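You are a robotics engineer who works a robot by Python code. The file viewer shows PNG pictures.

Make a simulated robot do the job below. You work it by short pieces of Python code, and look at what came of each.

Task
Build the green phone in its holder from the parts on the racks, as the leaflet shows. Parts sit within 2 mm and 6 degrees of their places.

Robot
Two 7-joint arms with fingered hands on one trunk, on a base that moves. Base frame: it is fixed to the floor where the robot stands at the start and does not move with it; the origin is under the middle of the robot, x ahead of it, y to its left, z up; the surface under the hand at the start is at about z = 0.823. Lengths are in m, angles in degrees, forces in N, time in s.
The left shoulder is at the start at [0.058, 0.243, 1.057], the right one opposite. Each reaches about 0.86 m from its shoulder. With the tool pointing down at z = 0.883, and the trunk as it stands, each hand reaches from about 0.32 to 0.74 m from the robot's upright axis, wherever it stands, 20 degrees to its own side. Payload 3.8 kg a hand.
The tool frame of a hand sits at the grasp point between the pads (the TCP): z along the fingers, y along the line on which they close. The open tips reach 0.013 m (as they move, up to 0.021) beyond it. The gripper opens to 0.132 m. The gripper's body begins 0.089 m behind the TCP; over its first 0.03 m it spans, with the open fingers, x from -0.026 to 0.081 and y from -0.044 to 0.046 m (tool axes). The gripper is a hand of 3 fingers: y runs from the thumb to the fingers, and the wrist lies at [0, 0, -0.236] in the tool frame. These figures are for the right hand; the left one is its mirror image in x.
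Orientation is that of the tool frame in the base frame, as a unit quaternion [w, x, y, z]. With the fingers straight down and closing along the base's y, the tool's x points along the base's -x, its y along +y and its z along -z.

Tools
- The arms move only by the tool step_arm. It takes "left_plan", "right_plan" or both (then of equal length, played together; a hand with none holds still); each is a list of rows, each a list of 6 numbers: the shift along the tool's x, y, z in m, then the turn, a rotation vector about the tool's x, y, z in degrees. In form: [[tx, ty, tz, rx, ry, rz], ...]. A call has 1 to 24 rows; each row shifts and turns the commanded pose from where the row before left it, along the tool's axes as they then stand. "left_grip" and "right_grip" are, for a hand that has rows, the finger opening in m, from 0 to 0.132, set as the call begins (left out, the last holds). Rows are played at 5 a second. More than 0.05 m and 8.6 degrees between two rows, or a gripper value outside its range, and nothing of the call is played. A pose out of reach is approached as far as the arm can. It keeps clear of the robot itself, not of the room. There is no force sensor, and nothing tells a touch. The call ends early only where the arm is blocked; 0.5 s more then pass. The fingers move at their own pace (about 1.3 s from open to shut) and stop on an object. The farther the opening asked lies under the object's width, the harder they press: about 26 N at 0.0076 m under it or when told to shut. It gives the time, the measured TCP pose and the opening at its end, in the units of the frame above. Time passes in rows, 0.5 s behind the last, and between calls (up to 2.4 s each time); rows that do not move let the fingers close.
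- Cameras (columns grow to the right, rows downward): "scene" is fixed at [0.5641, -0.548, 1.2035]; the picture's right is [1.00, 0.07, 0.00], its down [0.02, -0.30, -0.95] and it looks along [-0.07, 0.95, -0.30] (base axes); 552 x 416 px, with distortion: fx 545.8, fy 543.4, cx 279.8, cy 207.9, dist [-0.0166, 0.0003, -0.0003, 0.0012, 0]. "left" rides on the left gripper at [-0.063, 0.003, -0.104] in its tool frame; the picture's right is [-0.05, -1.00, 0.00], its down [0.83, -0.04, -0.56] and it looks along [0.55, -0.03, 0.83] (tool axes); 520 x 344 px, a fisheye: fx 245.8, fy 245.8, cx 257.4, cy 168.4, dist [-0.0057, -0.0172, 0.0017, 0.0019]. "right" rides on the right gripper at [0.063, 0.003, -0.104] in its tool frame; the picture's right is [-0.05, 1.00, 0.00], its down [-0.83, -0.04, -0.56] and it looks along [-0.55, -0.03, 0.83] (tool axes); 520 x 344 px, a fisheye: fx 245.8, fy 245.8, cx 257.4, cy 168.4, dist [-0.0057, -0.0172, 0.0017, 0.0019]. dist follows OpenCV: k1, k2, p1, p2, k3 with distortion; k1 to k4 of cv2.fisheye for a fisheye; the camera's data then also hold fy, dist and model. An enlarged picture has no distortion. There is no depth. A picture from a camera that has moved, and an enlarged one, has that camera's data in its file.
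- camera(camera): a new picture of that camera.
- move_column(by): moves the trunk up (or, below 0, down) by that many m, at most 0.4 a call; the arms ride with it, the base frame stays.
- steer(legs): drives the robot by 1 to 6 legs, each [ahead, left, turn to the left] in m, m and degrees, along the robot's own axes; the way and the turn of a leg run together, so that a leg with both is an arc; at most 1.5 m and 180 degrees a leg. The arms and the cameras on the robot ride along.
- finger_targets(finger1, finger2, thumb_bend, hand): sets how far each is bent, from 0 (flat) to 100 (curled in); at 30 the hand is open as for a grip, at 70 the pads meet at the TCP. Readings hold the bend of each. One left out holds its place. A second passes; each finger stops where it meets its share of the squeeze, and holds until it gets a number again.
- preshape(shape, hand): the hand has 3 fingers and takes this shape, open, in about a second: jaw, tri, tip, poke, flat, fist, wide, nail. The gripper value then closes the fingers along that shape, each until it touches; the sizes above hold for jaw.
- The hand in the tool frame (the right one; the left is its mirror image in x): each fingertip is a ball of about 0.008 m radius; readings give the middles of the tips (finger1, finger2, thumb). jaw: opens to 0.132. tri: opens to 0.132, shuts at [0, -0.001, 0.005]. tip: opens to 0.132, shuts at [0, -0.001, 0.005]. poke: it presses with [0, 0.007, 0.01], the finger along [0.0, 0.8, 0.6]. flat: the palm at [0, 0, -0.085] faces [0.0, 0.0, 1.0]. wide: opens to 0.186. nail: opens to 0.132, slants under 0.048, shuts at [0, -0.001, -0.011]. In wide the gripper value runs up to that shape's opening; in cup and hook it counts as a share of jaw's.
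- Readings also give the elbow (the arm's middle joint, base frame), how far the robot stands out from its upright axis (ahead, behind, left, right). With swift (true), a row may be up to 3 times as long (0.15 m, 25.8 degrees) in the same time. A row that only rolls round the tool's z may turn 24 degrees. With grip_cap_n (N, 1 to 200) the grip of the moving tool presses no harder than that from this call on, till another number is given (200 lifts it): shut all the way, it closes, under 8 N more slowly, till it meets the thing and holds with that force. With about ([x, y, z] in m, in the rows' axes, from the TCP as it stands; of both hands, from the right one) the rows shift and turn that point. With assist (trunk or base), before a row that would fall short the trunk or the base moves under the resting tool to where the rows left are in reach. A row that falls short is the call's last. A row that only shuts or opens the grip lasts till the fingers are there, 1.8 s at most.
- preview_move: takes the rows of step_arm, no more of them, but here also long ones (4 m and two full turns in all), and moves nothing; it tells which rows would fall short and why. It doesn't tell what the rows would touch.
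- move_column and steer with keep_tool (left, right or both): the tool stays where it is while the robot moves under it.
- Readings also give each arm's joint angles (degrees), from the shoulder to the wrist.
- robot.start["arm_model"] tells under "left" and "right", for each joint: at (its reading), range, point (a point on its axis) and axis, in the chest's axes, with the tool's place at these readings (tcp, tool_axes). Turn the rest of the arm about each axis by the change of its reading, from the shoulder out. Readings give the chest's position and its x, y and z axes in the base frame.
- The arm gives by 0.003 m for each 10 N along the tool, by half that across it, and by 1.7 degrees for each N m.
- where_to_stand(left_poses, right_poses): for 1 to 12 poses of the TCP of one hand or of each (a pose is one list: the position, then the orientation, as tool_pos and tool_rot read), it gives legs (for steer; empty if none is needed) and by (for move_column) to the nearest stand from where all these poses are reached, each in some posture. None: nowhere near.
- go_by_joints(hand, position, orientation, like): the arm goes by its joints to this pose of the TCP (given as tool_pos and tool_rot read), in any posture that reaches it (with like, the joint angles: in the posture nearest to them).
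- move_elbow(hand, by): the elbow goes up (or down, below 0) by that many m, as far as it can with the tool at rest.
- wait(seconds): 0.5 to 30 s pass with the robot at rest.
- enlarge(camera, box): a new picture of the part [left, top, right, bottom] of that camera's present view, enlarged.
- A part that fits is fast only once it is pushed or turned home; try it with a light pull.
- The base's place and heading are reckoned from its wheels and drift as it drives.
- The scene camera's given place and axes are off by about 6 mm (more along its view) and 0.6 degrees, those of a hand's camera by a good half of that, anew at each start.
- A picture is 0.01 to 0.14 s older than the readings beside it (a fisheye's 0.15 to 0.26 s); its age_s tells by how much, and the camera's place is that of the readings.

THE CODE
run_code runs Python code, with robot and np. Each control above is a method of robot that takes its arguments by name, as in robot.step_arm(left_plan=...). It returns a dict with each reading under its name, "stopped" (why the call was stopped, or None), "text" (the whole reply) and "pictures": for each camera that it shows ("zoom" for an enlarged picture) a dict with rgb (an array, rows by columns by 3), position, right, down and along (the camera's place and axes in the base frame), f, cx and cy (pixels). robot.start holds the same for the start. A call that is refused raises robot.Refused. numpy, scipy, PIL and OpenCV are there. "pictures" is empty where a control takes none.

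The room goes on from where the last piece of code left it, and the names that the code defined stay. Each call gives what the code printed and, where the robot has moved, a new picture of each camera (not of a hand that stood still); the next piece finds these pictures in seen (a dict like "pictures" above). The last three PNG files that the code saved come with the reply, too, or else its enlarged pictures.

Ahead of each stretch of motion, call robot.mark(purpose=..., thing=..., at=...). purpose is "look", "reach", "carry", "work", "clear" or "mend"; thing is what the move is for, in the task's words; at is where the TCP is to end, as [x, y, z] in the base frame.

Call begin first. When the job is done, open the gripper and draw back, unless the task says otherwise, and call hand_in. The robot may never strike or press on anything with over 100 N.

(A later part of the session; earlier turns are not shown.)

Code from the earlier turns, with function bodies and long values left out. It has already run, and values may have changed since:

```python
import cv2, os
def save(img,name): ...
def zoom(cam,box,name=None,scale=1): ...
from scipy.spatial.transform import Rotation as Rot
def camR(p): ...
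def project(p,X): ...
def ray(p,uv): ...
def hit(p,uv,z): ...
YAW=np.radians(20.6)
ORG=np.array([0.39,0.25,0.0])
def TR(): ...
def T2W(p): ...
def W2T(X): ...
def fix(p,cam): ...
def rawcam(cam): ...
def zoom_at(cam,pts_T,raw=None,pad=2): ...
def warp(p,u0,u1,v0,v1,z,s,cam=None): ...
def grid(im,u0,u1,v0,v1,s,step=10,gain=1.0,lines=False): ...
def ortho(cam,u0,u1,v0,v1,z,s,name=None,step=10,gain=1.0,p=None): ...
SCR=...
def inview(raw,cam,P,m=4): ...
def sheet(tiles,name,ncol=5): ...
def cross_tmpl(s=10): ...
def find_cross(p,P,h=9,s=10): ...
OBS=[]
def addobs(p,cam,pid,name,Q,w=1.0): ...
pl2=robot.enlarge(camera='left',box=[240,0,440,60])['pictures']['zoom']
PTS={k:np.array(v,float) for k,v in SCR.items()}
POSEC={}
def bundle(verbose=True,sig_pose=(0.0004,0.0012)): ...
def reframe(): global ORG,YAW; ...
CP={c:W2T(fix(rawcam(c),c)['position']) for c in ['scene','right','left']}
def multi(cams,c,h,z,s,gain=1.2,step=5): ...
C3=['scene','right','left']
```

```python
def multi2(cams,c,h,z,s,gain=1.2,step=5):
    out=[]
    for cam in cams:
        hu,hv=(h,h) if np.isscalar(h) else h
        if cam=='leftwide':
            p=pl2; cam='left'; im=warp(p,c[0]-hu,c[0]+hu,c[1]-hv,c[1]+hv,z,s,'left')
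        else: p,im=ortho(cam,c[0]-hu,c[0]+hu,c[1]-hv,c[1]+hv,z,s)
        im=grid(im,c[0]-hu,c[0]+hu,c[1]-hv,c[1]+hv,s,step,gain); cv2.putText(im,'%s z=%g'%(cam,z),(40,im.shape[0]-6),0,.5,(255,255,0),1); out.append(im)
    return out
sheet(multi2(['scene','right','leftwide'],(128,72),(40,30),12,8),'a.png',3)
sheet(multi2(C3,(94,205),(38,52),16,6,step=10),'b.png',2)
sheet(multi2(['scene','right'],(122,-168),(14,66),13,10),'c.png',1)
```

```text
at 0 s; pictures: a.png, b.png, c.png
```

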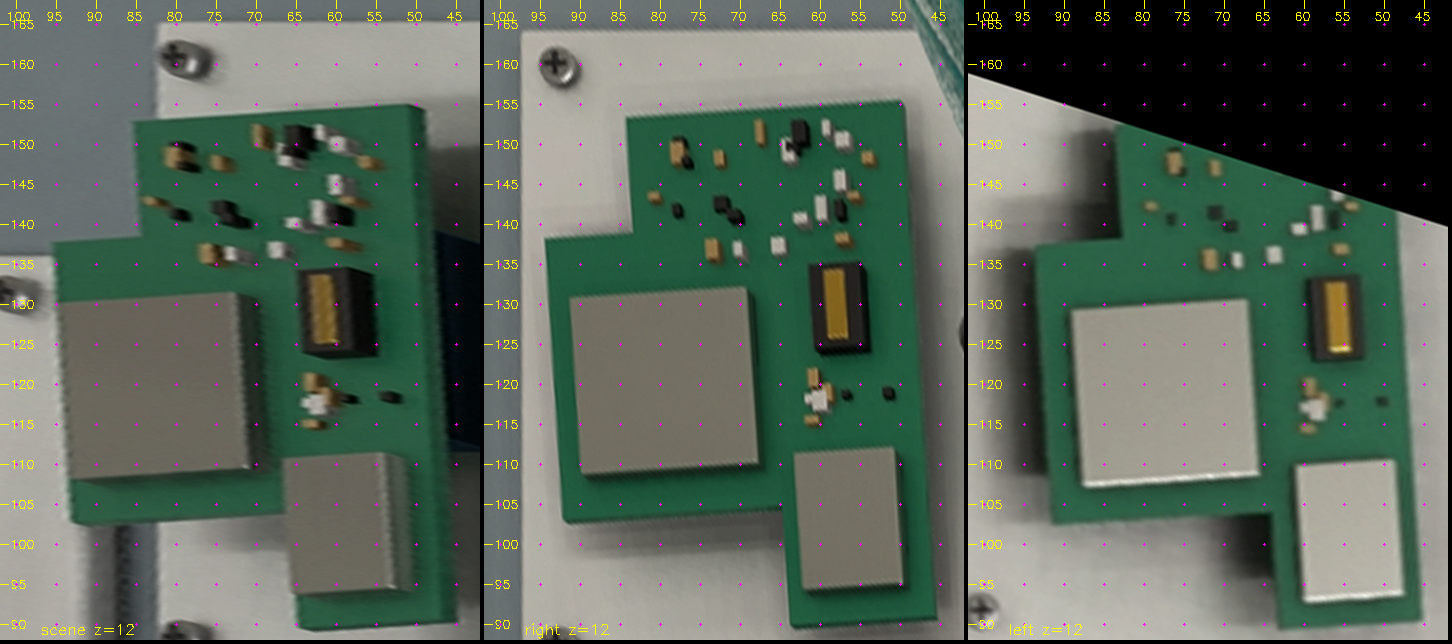

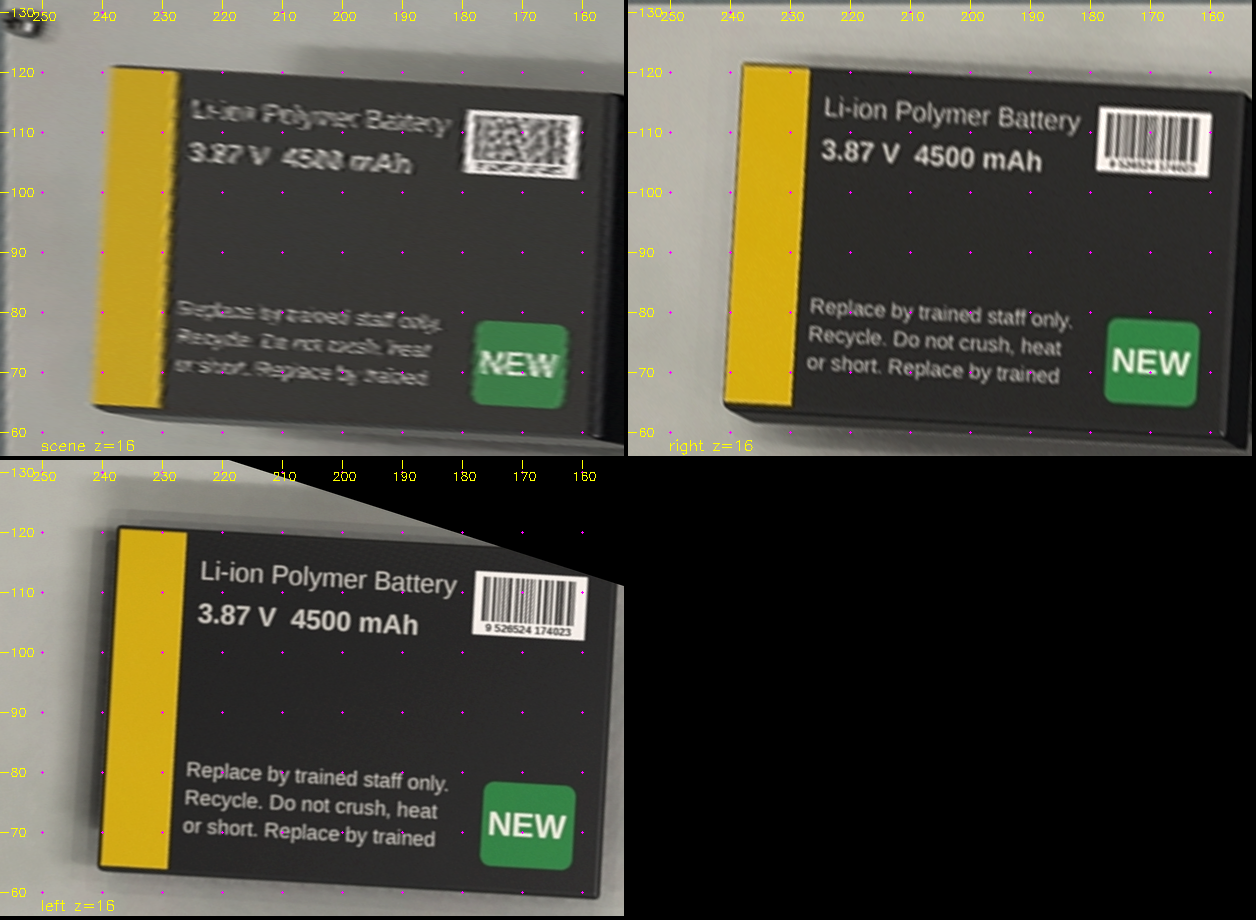

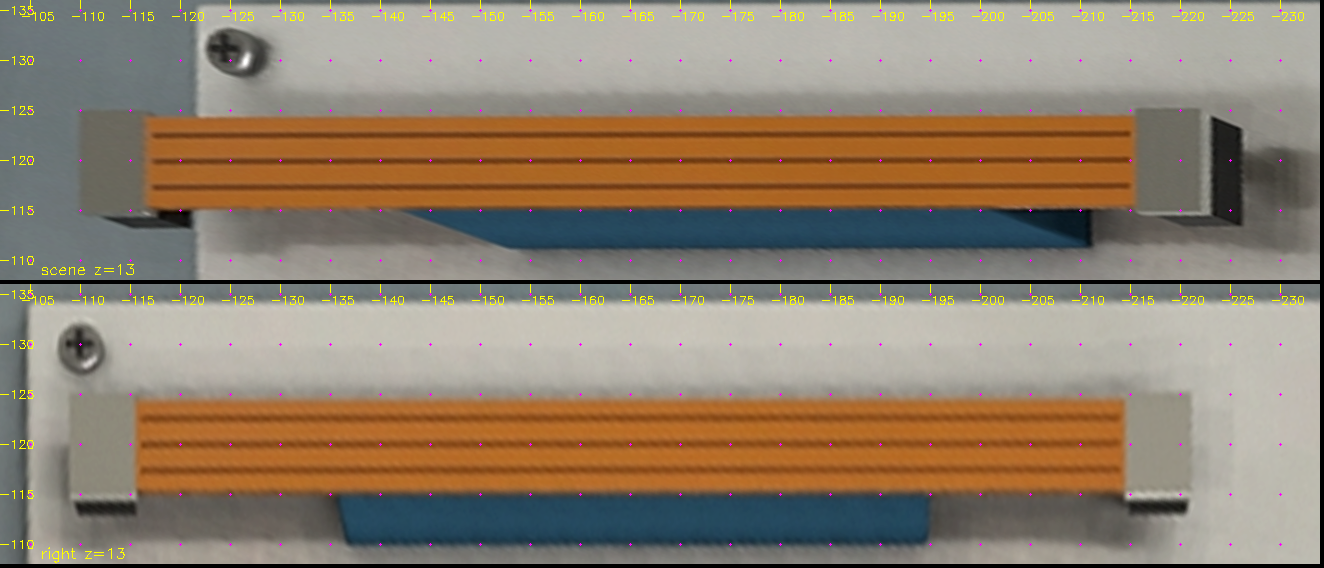

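```python
sheet(multi2(['scene','leftwide'],(132,-20),(42,38),12,8),'a.png',3)
sheet(multi2(C3,(22,-200),(44,30),10,8),'b.png',3)
sheet(multi2(C3,(-17,205),(44,90),12,4.5,step=10),'c.png',1)
```

```text
at 0 s; pictures: a.png, b.png, c.png
```

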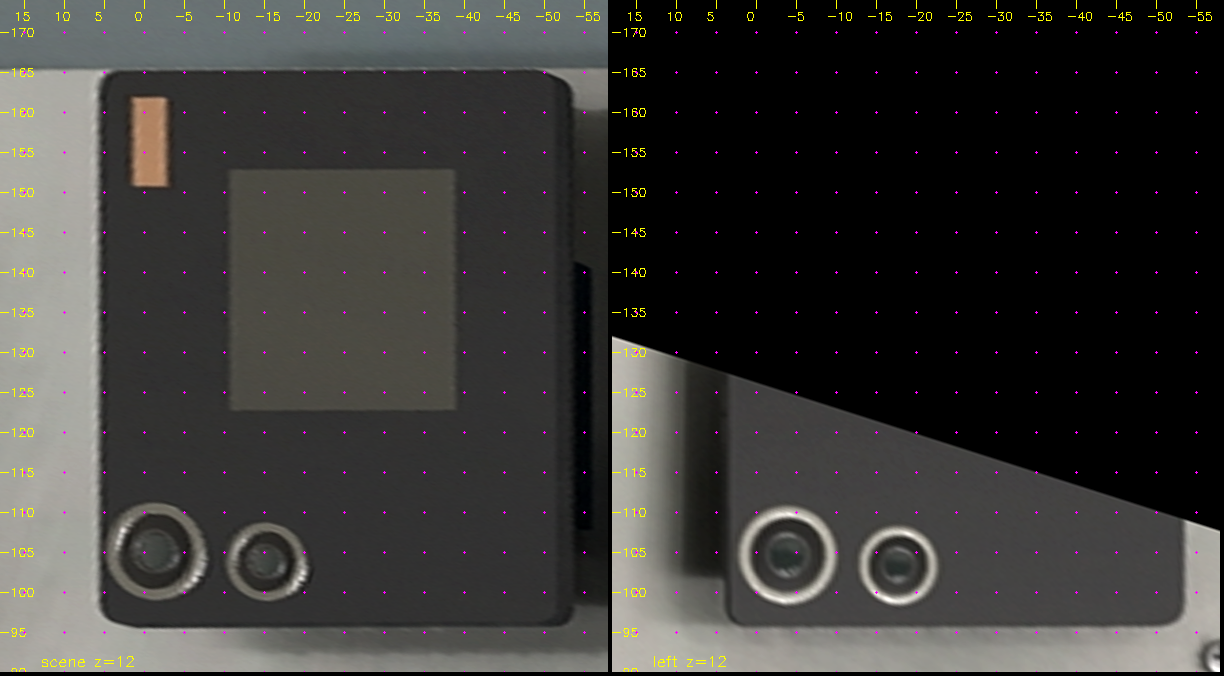

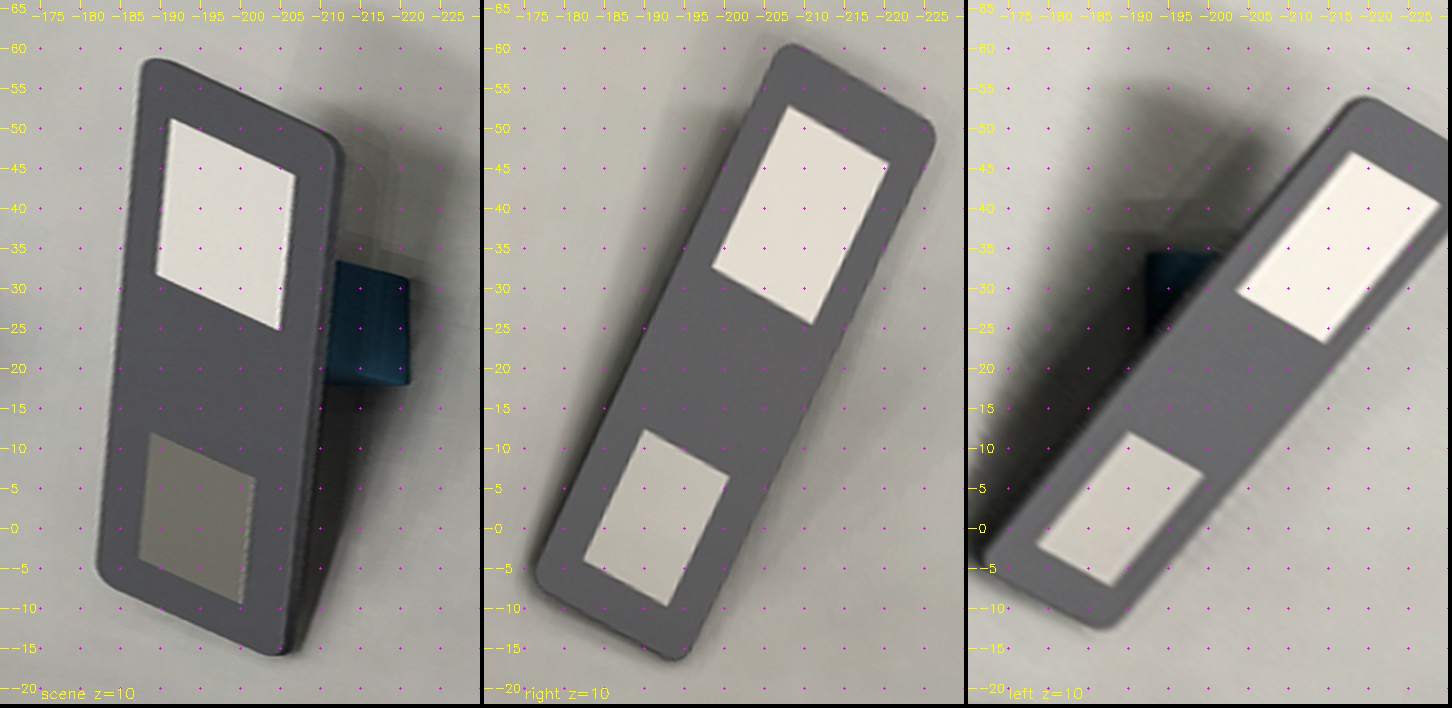

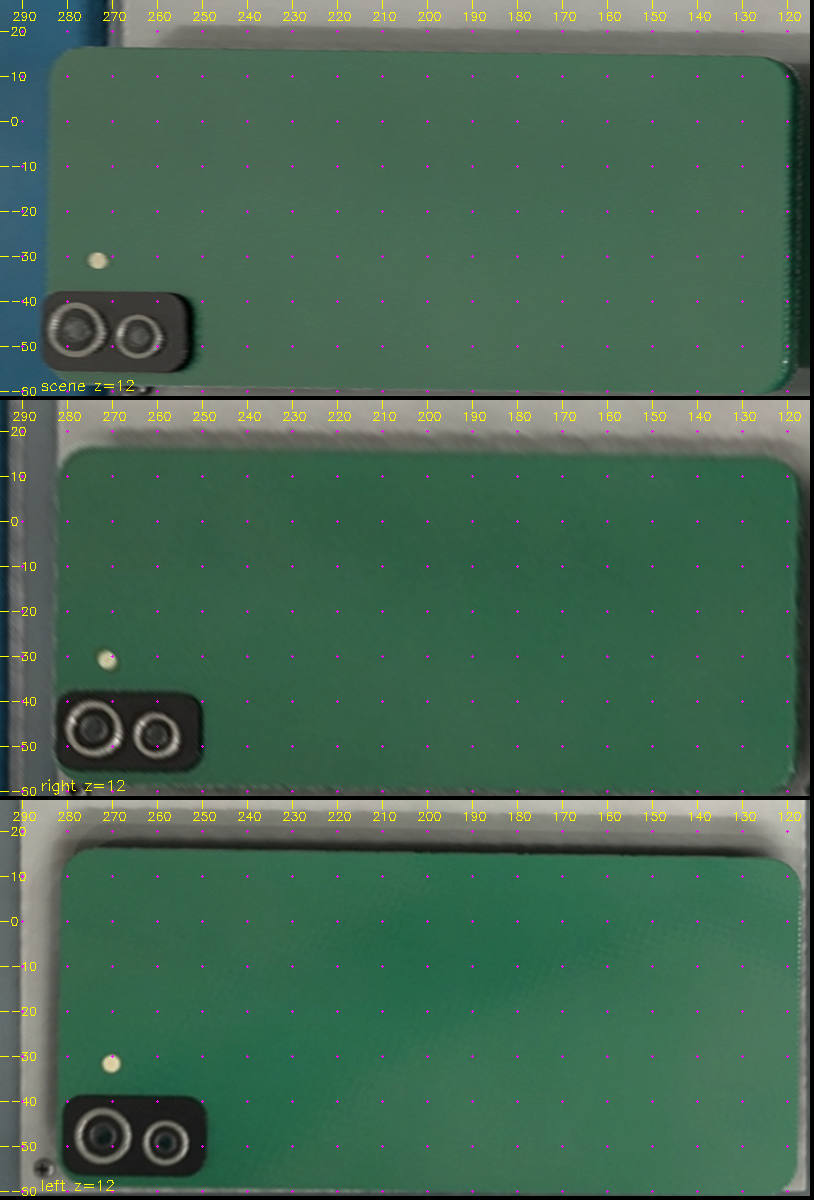

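```python
print(T2W([120,78,45]))
robot.mark(purpose='reach',thing='main board',at=T2W([122,72,50]).round(4).tolist())
r=robot.preshape(shape='nail',hand='left')
print(r['text'])
LAST=r
```

```text
[0.4769 0.3706 0.868 ]
t: 0.9
left_tool_pos: [0.318, 0.3973, 1.0362]
left_tool_rot: [0.0, 0.001, 1.0, 0.001]
left_width: 0.132
left_shape: nail
left_bend: [30.0, 30.0, 30.0]
left_fingertips: [[-0.0117, 0.0743, 0.0054], [0.0118, 0.0744, 0.0056], [-0.0003, -0.0748, 0.0035]]
left_joint angles: [-12.6, 101.3, 76.5, 117.6, -61.5, 115.2, -48.2]
left_elbow: [0.1066, 0.553, 1.1351]
right_tool_pos: [0.3715, 0.0151, 1.0841]
right_tool_rot: [0.0, 0.0, 1.0, 0.0]
right_width: 0.1317
right_shape: jaw
right_bend: [30.0, 30.0, 30.0]
right_fingertips: [[0.0121, 0.0744, 0.0054], [-0.0119, 0.0743, 0.0057], [-0.001, -0.0754, 0.0042]]
right_joint angles: [131.6, 36.6, -49.6, 99.1, 113.4, -115.2, 10.9]
right_elbow: [0.3943, -0.2495, 1.1825]
trunk travel left (down, up): [-0.365, 0.117]
robot x, y, heading: [-0.0022, -0.0017, 0.2]
stands out: [0.461, 0.28, 0.624, 0.315]
chest position: [0.0436, 0.0004, 1.0644]
chest axes: [[0.8848, 0.0, -0.466], [0.0, 1.0, 0.0], [0.466, 0.0, 0.8848]]
at 1 s; pictures: scene
```

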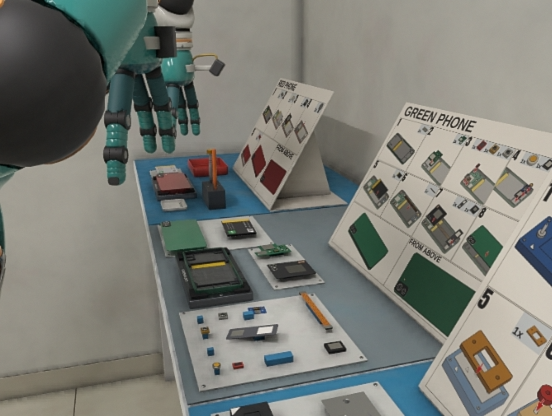

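```python
zoom('scene',[95,120,185,190],'a.png',2)
zoom('left',[70,105,160,195],'b.png',2)
zoom('left',[355,125,445,215],'c.png',2)
```

```text
at 1 s; pictures: a.png, b.png, c.png
```

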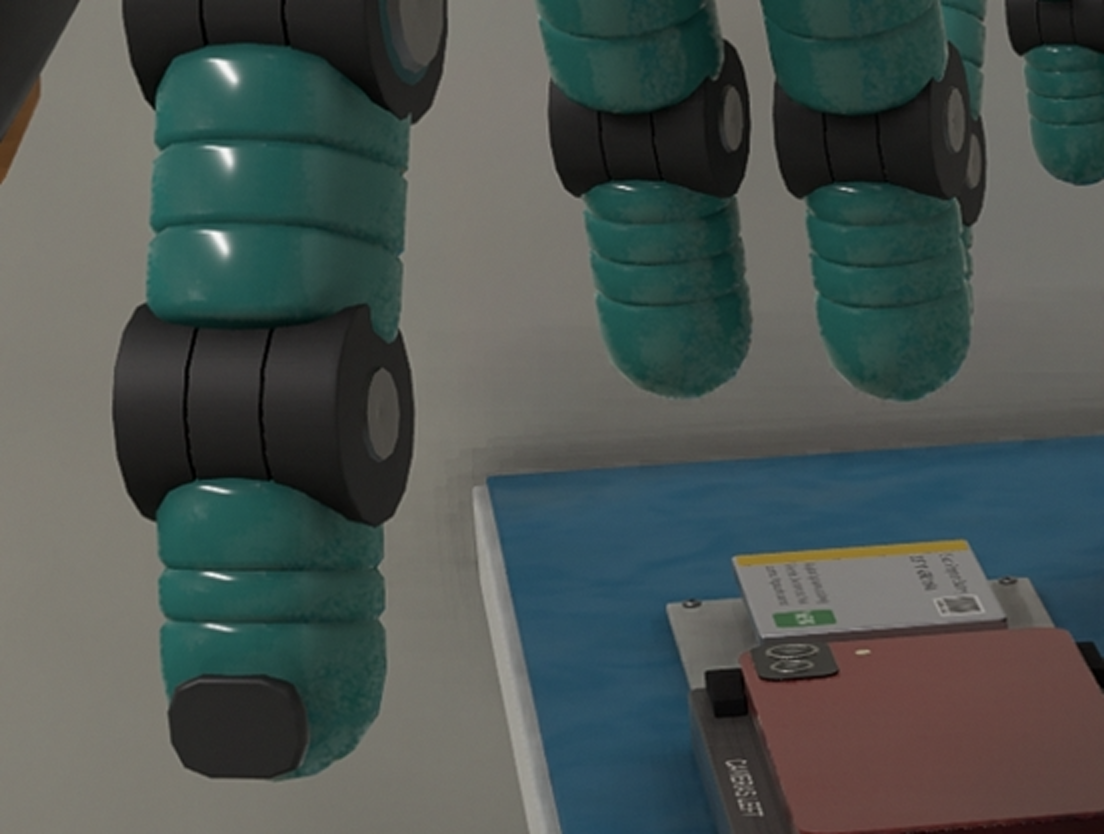

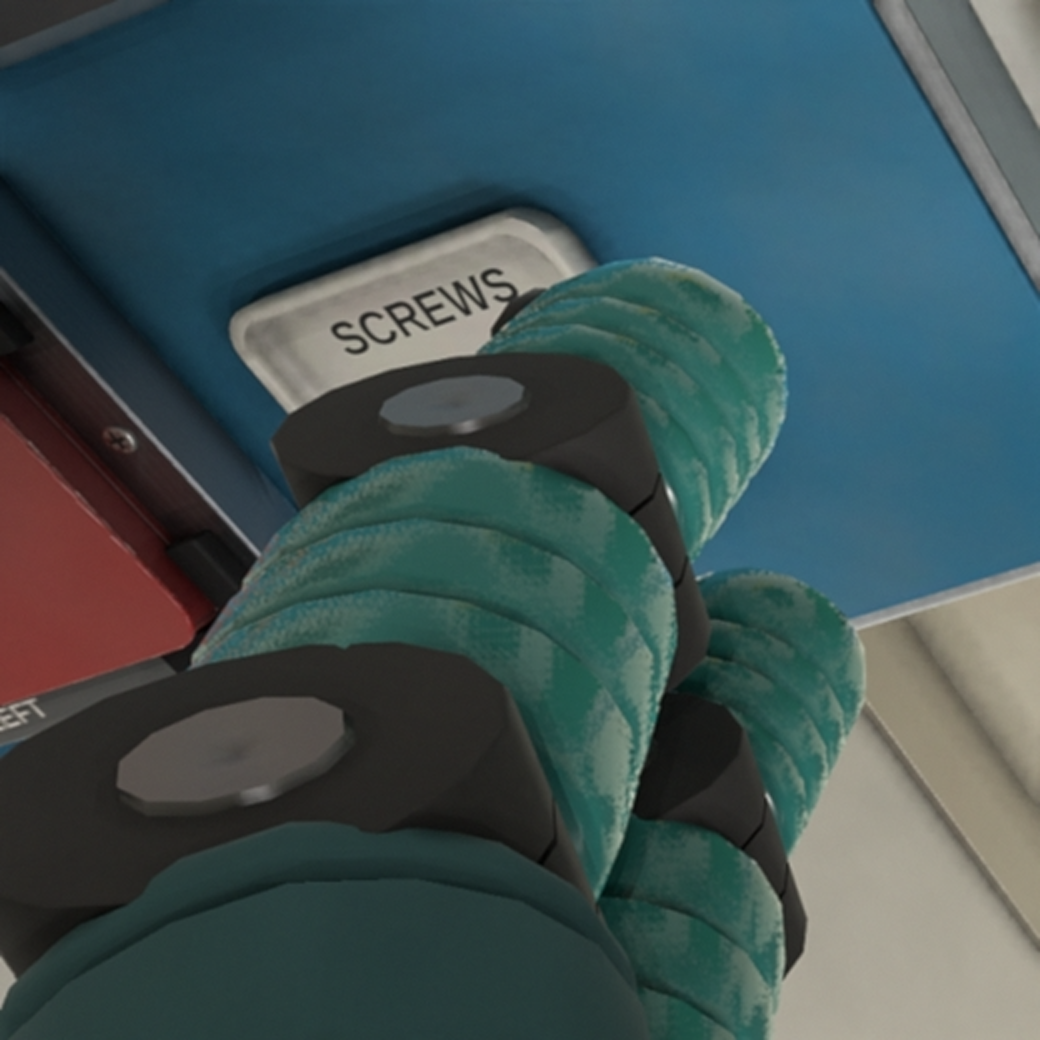

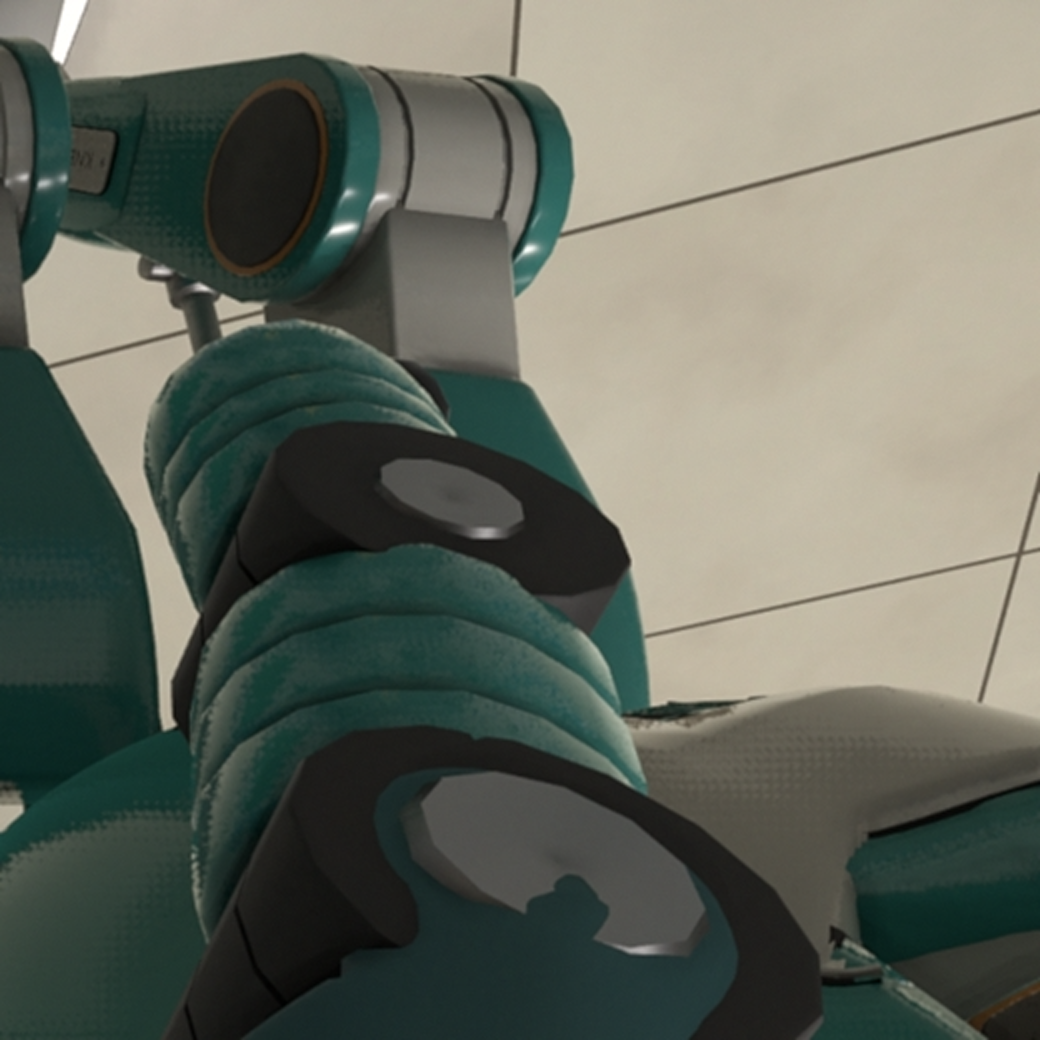

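```python
def q2R(q): return Rot.from_quat([q[1],q[2],q[3],q[0]]).as_matrix()
def R2q(R): x=Rot.from_matrix(R).as_quat(); return [x[3],x[0],x[1],x[2]]
DOWN=np.diag([-1.,1,-1])
def Rz(a): return Rot.from_euler('z',a,degrees=True).as_matrix()
def RT(psi,tilt=(0,0)):  # tool orientation in table frame; tilt = rotvec about table u,v (deg)
    return Rot.from_rotvec(np.radians([tilt[0],tilt[1],0])).as_matrix()@Rz(psi)@DOWN
CMD={h:[np.array(robot.start[h+'_tool_pos']),q2R(robot.start[h+'_tool_rot'])] for h in('left','right')}
def cmdT(h='left'): return W2T(CMD[h][0]),TR().T@CMD[h][1]
def measT(h='left',r=None):
    r=r or LAST; return W2T(r[h+'_tool_pos']),TR().T@q2R(r[h+'_tool_rot'])
def psi_of(R): return np.degrees(np.arctan2(-R[0,1],R[1,1]))
def tilt_of(R): return np.degrees(Rot.from_matrix(R@RT(psi_of(R)).T).as_rotvec())[:2]
def rows_from(poses,h):
    p,R=CMD[h]; rows=[]
    for P,Q in poses:
        Pw=T2W(P); Qw=TR()@Q
        rows.append(list(R.T@(Pw-p))+list(np.degrees(Rot.from_matrix(R.T@Qw).as_rotvec()))); p,R=Pw,Qw
    return [[float(x) for x in row] for row in rows],[p,R]
def path(way,Rend=None,h='left',vmax=35.,wmax=8.0,n=None,rot_span=(0,1),ease=True,rnd=12):
    p0,R0=cmdT(h); Rend=R0 if Rend is None else Rend
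    W=np.array([p0]+[np.array(w,float) for w in way])
    pts=[W[0]]
    for i in range(1,len(W)-1):   # round the corners
        a,b,c=W[i-1],W[i],W[i+1]; la,lc=np.linalg.norm(b-a),np.linalg.norm(c-b)
        if la<1e-6 or lc<1e-6: pts.append(b); continue
        A=b+(a-b)/la*min(rnd,la/2); Cc=b+(c-b)/lc*min(rnd,lc/2)
        pts+= [(1-t)**2*A+2*t*(1-t)*b+t*t*Cc for t in np.linspace(0,1,9)]
    pts.append(W[-1]); pts=np.array(pts)
    s=np.r_[0,np.cumsum(np.linalg.norm(np.diff(pts,axis=0),axis=1)+1e-9)]
    rv=Rot.from_matrix(Rend@R0.T).as_rotvec(); ang=np.degrees(np.linalg.norm(rv))
    for N in ([n] if n else range(1,60)):
        t=np.arange(1,N+1)/N
        e=(0.5*t+0.5*(t*t*(3-2*t))) if ease else t
        d=e*s[-1]; fr=np.clip((t-rot_span[0])/(rot_span[1]-rot_span[0]),0,1)
        if n or (np.diff(np.r_[0,d]).max()<=vmax and np.diff(np.r_[0,fr]).max()*ang<=wmax): break
    return [(np.array([np.interp(x,s,pts[:,k]) for k in range(3)]),Rot.from_rotvec(rv*f).as_matrix()@R0) for x,f in zip(d,fr)]
LOG=[]; PID=[0]
def report(h='left'):
    p,R=measT(h); c,Rc=cmdT(h)
    print(h,'t',LAST['t'],'meas',p.round(2),'psi %.2f'%psi_of(R),'tilt',tilt_of(R).round(2),'| cmd',c.round(2),'psi %.2f'%psi_of(Rc),'| w',LAST[h+'_width'],'stopped',LAST['stopped'])
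    print('   tips',(np.array(LAST[h+'_fingertips'])*1000).round(1).tolist(),'bend',LAST[h+'_bend'],'q',LAST[h+'_joint angles'])
def play(poses=None,grip=None,cap=None,right=None,rgrip=None,quiet=False):
    global LAST
    kw={}; new={}
    if poses is not None and right is not None:
        while len(poses)<len(right): poses=poses+[poses[-1]]
        while len(right)<len(poses): right=right+[right[-1]]
    if poses is not None: kw['left_plan'],new['left']=rows_from(poses,'left')
    if right is not None: kw['right_plan'],new['right']=rows_from(right,'right')
    if grip is not None: kw['left_grip']=grip/1000
    if rgrip is not None: kw['right_grip']=rgrip/1000
    if cap is not None: kw['grip_cap_n']=cap
    LAST=robot.step_arm(**kw); CMD.update(new); PID[0]+=1
    LOG.append((PID[0],{h:[x.copy() for x in CMD[h]] for h in CMD},{k:v for k,v in LAST.items() if k not in('pictures',)}))
    if not quiet or LAST['stopped']:
        for h in new: report(h)
    if LAST['stopped']: print(LAST['text'])
    return LAST
def preview(poses,h='left'):
    rows,_=rows_from(poses,h); return robot.preview_move(**{h+'_plan':rows})['text']
ps=path([[121,76,55]],RT(-86.6)); print(len(ps)); print(preview(ps))
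```

```text
9
every row is in reach
left fingertips at the last pose, as now bent (base frame): [[0.551, 0.389, 0.874], [0.541, 0.411, 0.873], [0.41, 0.339, 0.875]]
at 1 s; pictures: scene
```

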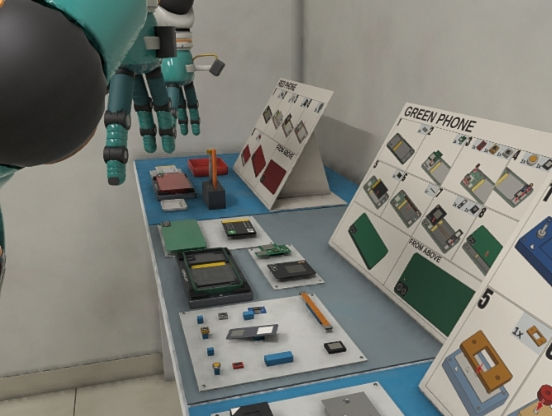

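```python
p=zoom('scene',[300,200,400,280]); print(W2T(hit(fix(p,'scene'),project(p,hit(p,(p['cx']+p['f']*(329-279.8)/545.8,p['cy']+p['f']*(245-207.9)/543.4),0.823)),0.823)))
robot.mark(purpose='reach',thing='main board',at=T2W([121,76,55]).round(4).tolist())
play(ps,grip=32)
print(LAST['text'])
zoom('left',[170,110,350,260],'a.png',2)
pp=zoom_at('scene',[[121+a,76,55+b] for a in(-45,45) for b in(-50,40)]); save(cv2.resize(pp['rgb'],None,fx=2,fy=2,interpolation=cv2.INTER_CUBIC),'b.png')
pp=zoom_at('right',[[121+a,76,55+b] for a in(-45,45) for b in(-50,40)]); save(cv2.resize(pp['rgb'],None,fx=2,fy=2,interpolation=cv2.INTER_CUBIC),'c.png')
```

```text
[241.8469  85.7748   0.037 ]
left t 3.3 meas [120.74  77.5   54.44] psi -86.37 tilt [-0.07  0.09] | cmd [121.  76.  55.] psi -86.60 | w 0.032 stopped None
   tips [[-12.3, 23.6, -10.8], [10.8, 24.4, -11.1], [0.0, -26.0, -11.9]] bend [65.0, 65.0, 48.0] q [-32.9, 127.0, 54.7, 99.1, -67.7, 74.2, -125.3]
t: 3.3
left_tool_pos: [0.4778, 0.3704, 0.8774]
left_tool_rot: [0.0, 0.542, 0.84, -0.001]
left_width: 0.032
left_shape: nail
left_bend: [65.0, 65.0, 48.0]
left_fingertips: [[-0.0123, 0.0236, -0.0108], [0.0108, 0.0244, -0.0111], [0.0, -0.026, -0.0119]]
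left_joint angles: [-32.9, 127.0, 54.7, 99.1, -67.7, 74.2, -125.3]
left_elbow: [0.2148, 0.4948, 1.1833]
right_tool_pos: [0.3714, 0.0151, 1.0842]
right_tool_rot: [0.0, 0.0, 1.0, 0.0]
right_width: 0.1317
right_shape: jaw
right_bend: [30.0, 30.0, 30.0]
right_fingertips: [[0.0121, 0.0744, 0.0054], [-0.0119, 0.0743, 0.0057], [-0.001, -0.0754, 0.0042]]
right_joint angles: [131.6, 36.6, -49.5, 99.1, 113.4, -115.2, 10.9]
right_elbow: [0.3943, -0.2495, 1.1825]
left joints allow a turn about the tool's z of: [40.0, -310.0]
trunk travel left (down, up): [-0.365, 0.117]
robot x, y, heading: [-0.0022, -0.0017, 0.2]
stands out: [0.553, 0.28, 0.572, 0.315]
chest position: [0.0436, 0.0004, 1.0642]
chest axes: [[0.8847, 0.0, -0.4662], [0.0, 1.0, 0.0], [0.4662, 0.0, 0.8847]]
at 3 s; pictures: scene, left, a.png, b.png, c.png
```

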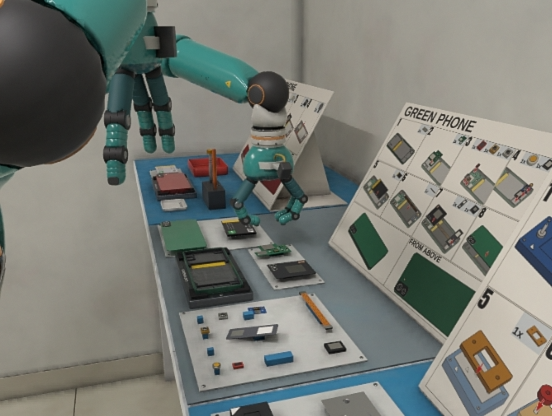

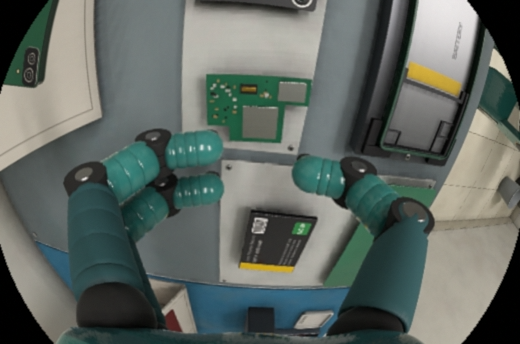

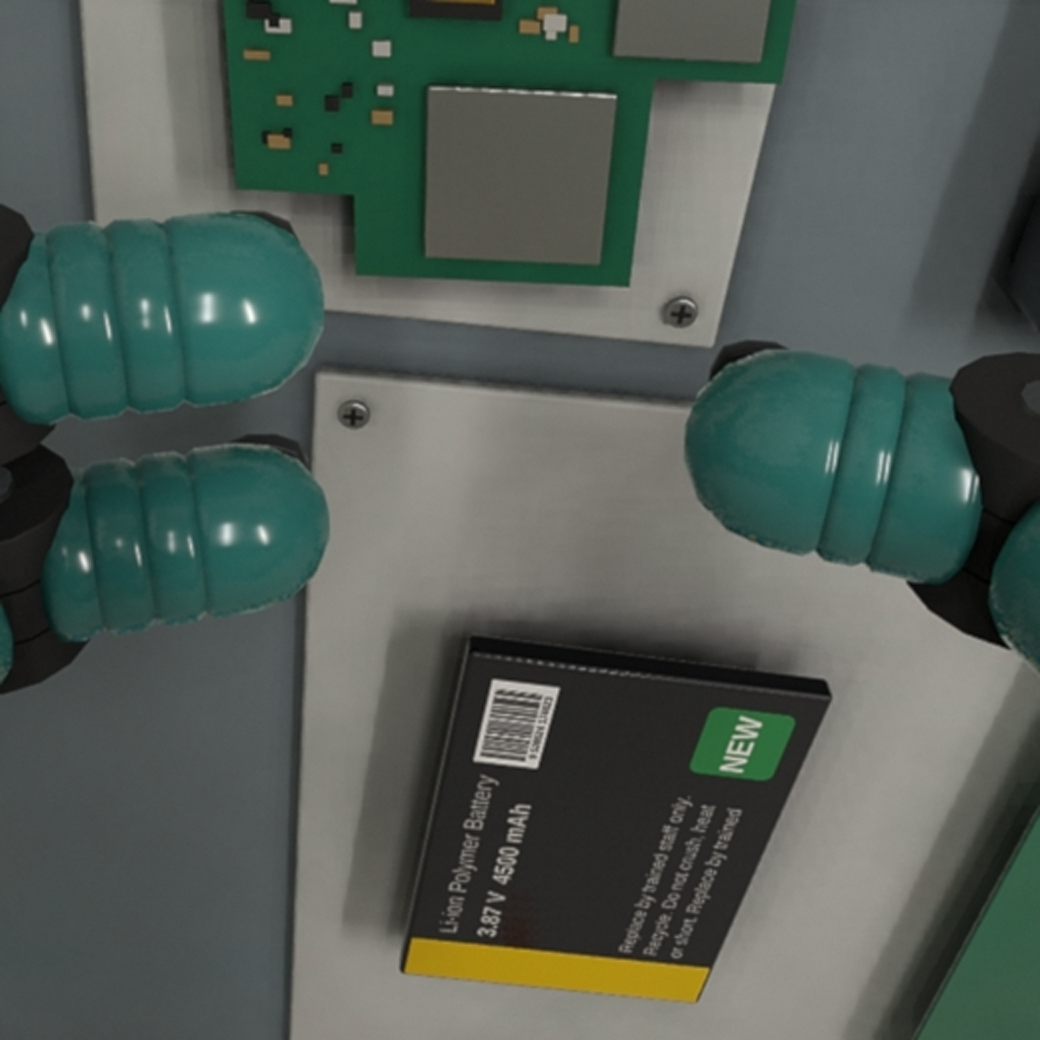

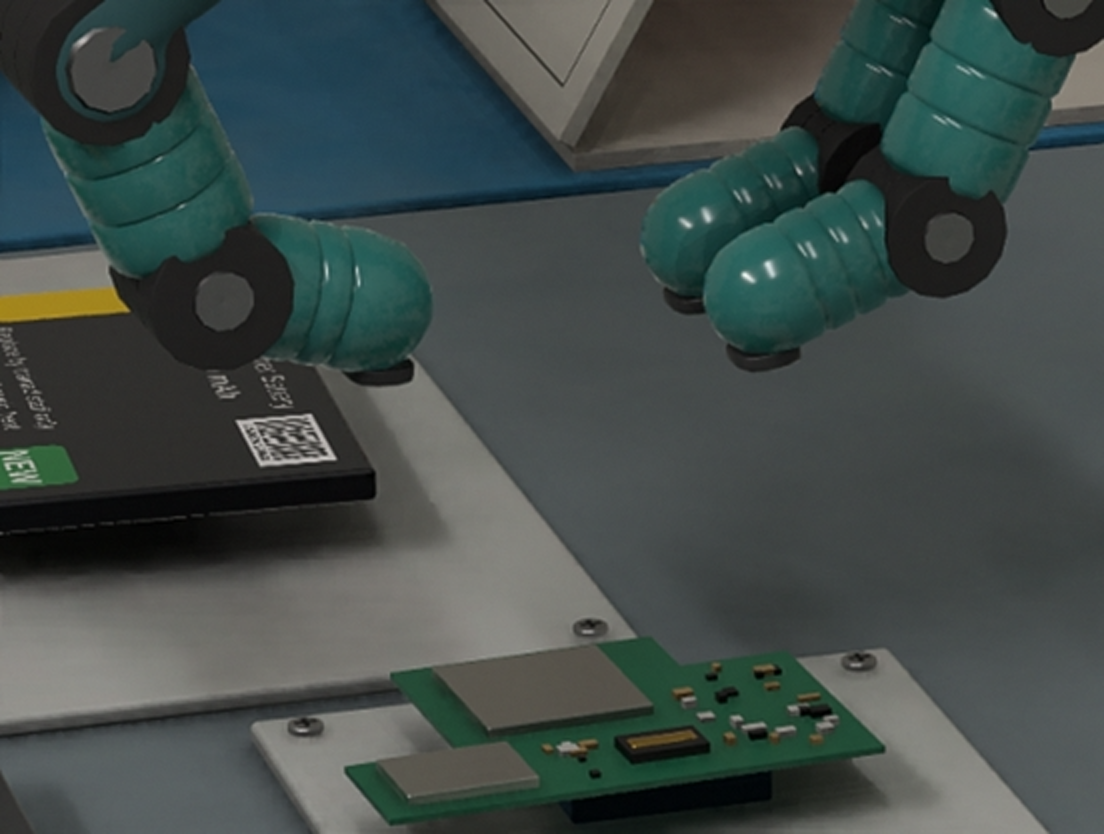

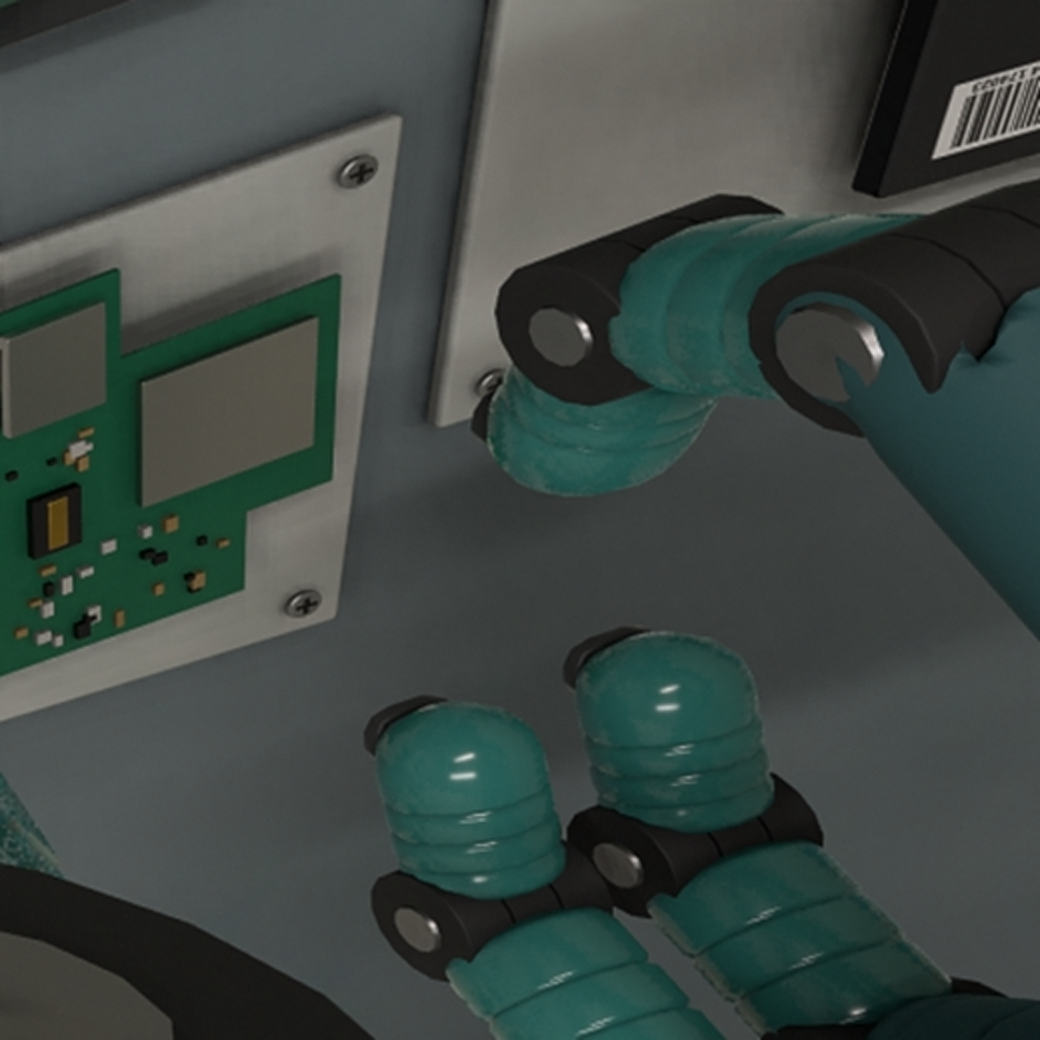

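```python
def observe(cam='left',names=None,show=None,minsc=0.85,h=5):
    raw=rawcam(cam); tiles=[]; got=[]
    pid=PID[0] if cam=='left' else RPID[0]
    for k in (names or SCR):
        P=PTS[k]
        if not inview(raw,cam,P,8): continue
        if any(o['cam']==cam and o['pid']==pid and o['name']==k for o in OBS): continue
        p=zoom_at(cam,[[P[0]+a,P[1]+b,P[2]] for a in(-h-1,h+1) for b in(-h-1,h+1)],raw)
        Q,sc,im=find_cross(p,P,h=h); cv2.putText(im,'%s %.2f'%(k,sc),(2,12),0,.4,(255,255,0),1); tiles.append(im)
        if sc>minsc and p['f']>700: addobs(p,cam,pid,k,Q); got.append((k,(Q-P)[:2].round(2).tolist()))
    print(cam,got)
    if show and tiles: sheet(tiles,show,7)
    return got
RPID=[0]
observe('left',show='a.png')
s=bundle(); reframe(); print(np.degrees(YAW),ORG); print({k:(np.degrees(v[:3]).round(2),(v[3:]*1000).round(2)) for k,v in POSEC.items()})
def vshot(cam,c,h,name=None,scale=2,gain=1.0):
    h=np.array([h]*3 if np.isscalar(h) else h,float)
    p=zoom_at(cam,[np.array(c)+h*np.array([a,b,d]) for a in(-1,1) for b in(-1,1) for d in(-1,1)])
    im=cv2.resize(p['rgb'],None,fx=scale,fy=scale,interpolation=cv2.INTER_CUBIC); im=np.clip(im*float(gain),0,255).astype(np.uint8)
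    if name: save(im,name)
    return p,im
pT,RTm=measT(); tips=[pT+RTm@np.array(t)*1000 for t in LAST['left_fingertips']]; print(np.array(tips))
pa,ia=vshot('scene',tips[2]+[0,0,-2],(14,6,10),gain=1.5); pb,ib=vshot('scene',(tips[0]+tips[1])/2+[0,0,-2],(14,10,10),gain=1.5)
save(ia,'b.png'); save(ib,'c.png')
```

```text
left [('m4', [0.17, -2.16]), ('b1', [0.72, -2.42]), ('b2', [0.17, -2.08]), ('b3', [0.24, -1.68]), ('h2', [0.51, -2.13])]
scene rot deg [ 0.23 -0.12 -0.37] dt mm [ -0.72  -3.23 -10.24] sd [0.02 0.11 0.04] [1.77 1.46 2.9 ]
right rot deg [-0.11  0.09  0.23] dt mm [ 0.17 -2.27  1.88] sd [0.08 0.09 0.11] [0.98 1.12 1.48]
left rot deg [-0.07  0.04  0.11] dt mm [ 1.7   0.6  -0.03] sd [0.08 0.09 0.11] [0.81 0.99 1.32]
rms 0.036 worst [('left', 0, 'm4', np.float64(0.15)), ('left', 0, 'b2', np.float64(0.12)), ('right', 0, 'h1', np.float64(0.04)), ('scene', 0, 'h1', np.float64(0.03)), ('scene', 0, 's2', np.float64(0.03))]
20.710061973817393 [ 0.3915  0.2539 -0.0003]
{('left', 0): (array([-0.01,  0.05,  0.03]), array([ 0.08, -0.12,  0.03])), ('right', 0): (array([-0.01,  0.01,  0.02]), array([ 0.01, -0.08,  0.03])), ('left', 1): (array([ 0.  , -0.04, -0.01]), array([-0.02,  0.15, -0.03]))}
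[[146.2364  67.6435  65.454 ]
 [145.5741  90.7482  65.7276]
 [ 95.9595  76.7828  66.624 ]]
at 3 s; pictures: a.png, b.png, c.png
```

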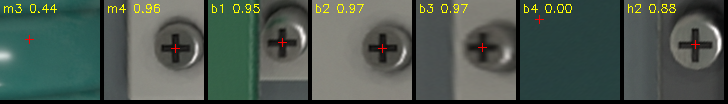

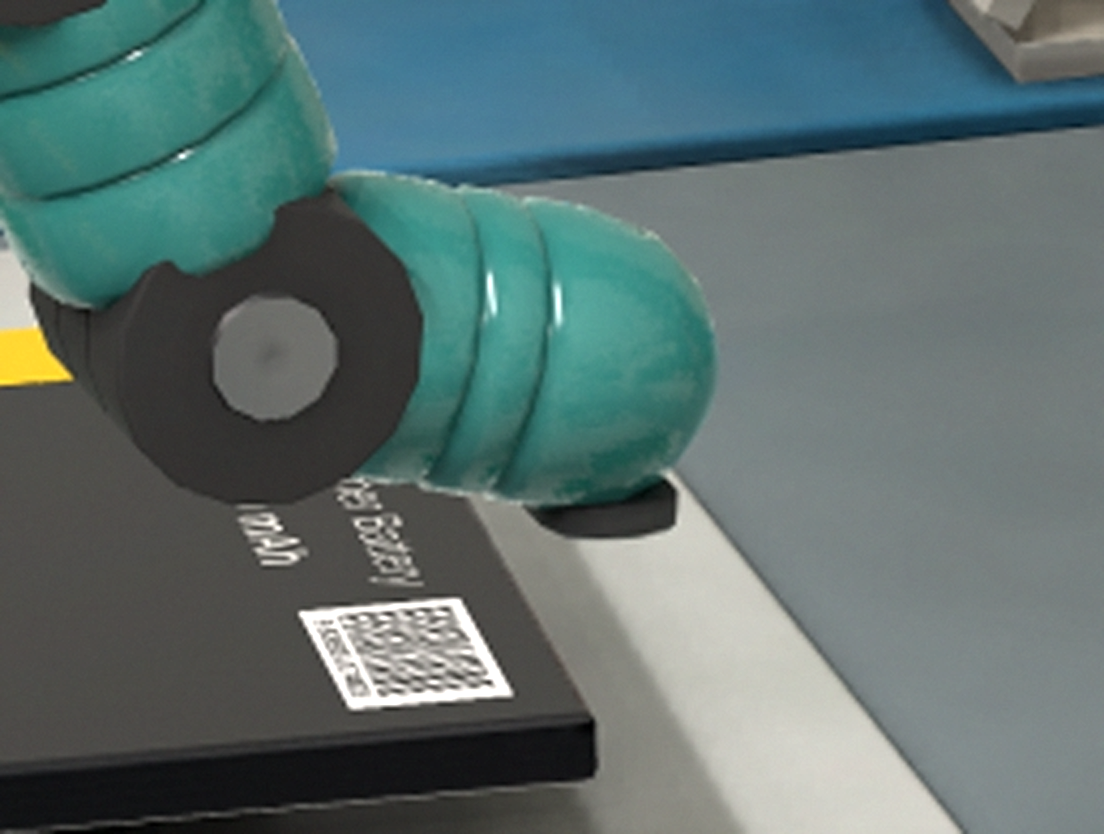

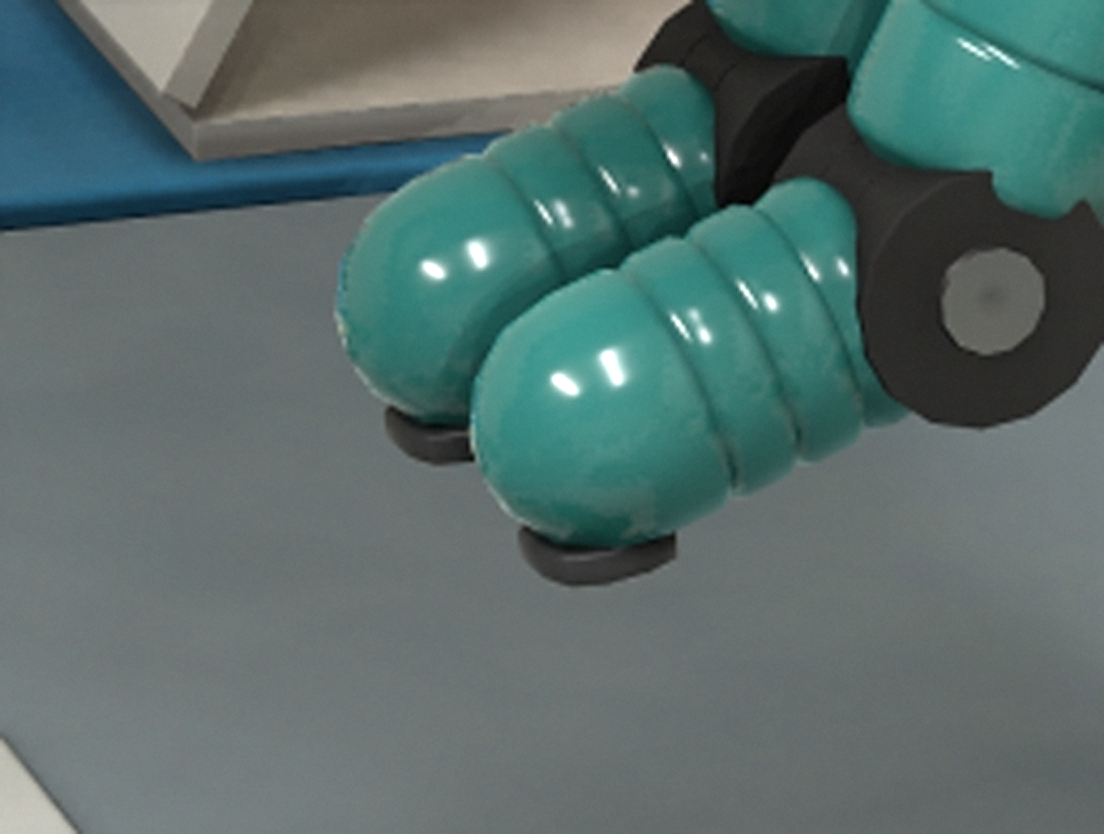

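```python
def planeview(cam,O,A,B,ra,rb,s,step=2,gain=1.3,p=None,label=''):
    # image right = A, image down = B (table-frame unit vectors), origin O
    O,A,B=map(lambda x:np.array(x,float),(O,A,B))
    if p is None: p=zoom_at(cam,[O+a*A+b*B for a in ra for b in rb])
    a=ra[0]+(np.arange(int((ra[1]-ra[0])*s))+.5)/s; b=rb[0]+(np.arange(int((rb[1]-rb[0])*s))+.5)/s
    P=O+a[None,:,None]*A+b[:,None,None]*B
    uv=project(fix(p,cam),T2W(P)).astype(np.float32)
    im=cv2.remap(np.ascontiguousarray(p['rgb']),uv[...,0],uv[...,1],cv2.INTER_CUBIC)
    im=np.clip(im*float(gain),0,255).astype(np.uint8)
    for x in np.arange(np.ceil(ra[0]/step)*step,ra[1],step):
        X=int(round((x-ra[0])*s-.5)); cv2.putText(im,'%g'%x,(X-8,12),0,.38,(255,255,0),1)
        for y in np.arange(np.ceil(rb[0]/step)*step,rb[1],step): cv2.circle(im,(X,int(round((y-rb[0])*s-.5))),1,(255,0,255),-1)
    for y in np.arange(np.ceil(rb[0]/step)*step,rb[1],step): cv2.putText(im,'%g'%y,(2,int(round((y-rb[0])*s))+4),0,.38,(255,255,0),1)
    cv2.putText(im,cam+' '+label,(30,im.shape[0]-6),0,.5,(255,255,0),1)
    return im
def ballview(cam,Cc,R=8,s=20,h=13):
    cp=W2T(fix(rawcam(cam),cam)['position']); d=Cc-cp; d/=np.linalg.norm(d)
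    A=np.cross(d,[0,0,1.]); A/=np.linalg.norm(A); B=np.cross(d,A)
    im=planeview(cam,Cc,A,B,(-h,h),(-h,h),s); cv2.circle(im,(int(h*s),int(h*s)),int(R*s),(255,0,0),1); return im
pT,RTm=measT(); tips=[pT+RTm@np.array(t)*1000 for t in LAST['left_fingertips']]
sheet([ballview(c,t,s=16) for c in C3 for t in tips],'a.png',3)
ex,ey,ez=RTm.T
sheet([planeview('scene',pT+ex*(-5),ey,ez,(-36,-12),(-12,2),24,label='thumb x=-5'),planeview('scene',pT+ex*(-17),ey,ez,(12,36),(-12,2),24,label='f1 x=-17'),
       planeview('scene',pT+ez*(-2),ey,ex,(-36,-12),(-12,12),24,label='thumb z=-2'),planeview('scene',pT+ez*(-2),ey,ex,(12,36),(-24,0),24,label='f1 z=-2')],'b.png',2)
sheet([planeview(c,pT+ez*(-3),ey,ex,r,(-22,22),12,label='z=-3') for c in('right','left') for r in [(-36,36)]],'c.png',1)
```

```text
at 3 s; pictures: a.png, b.png, c.png
```

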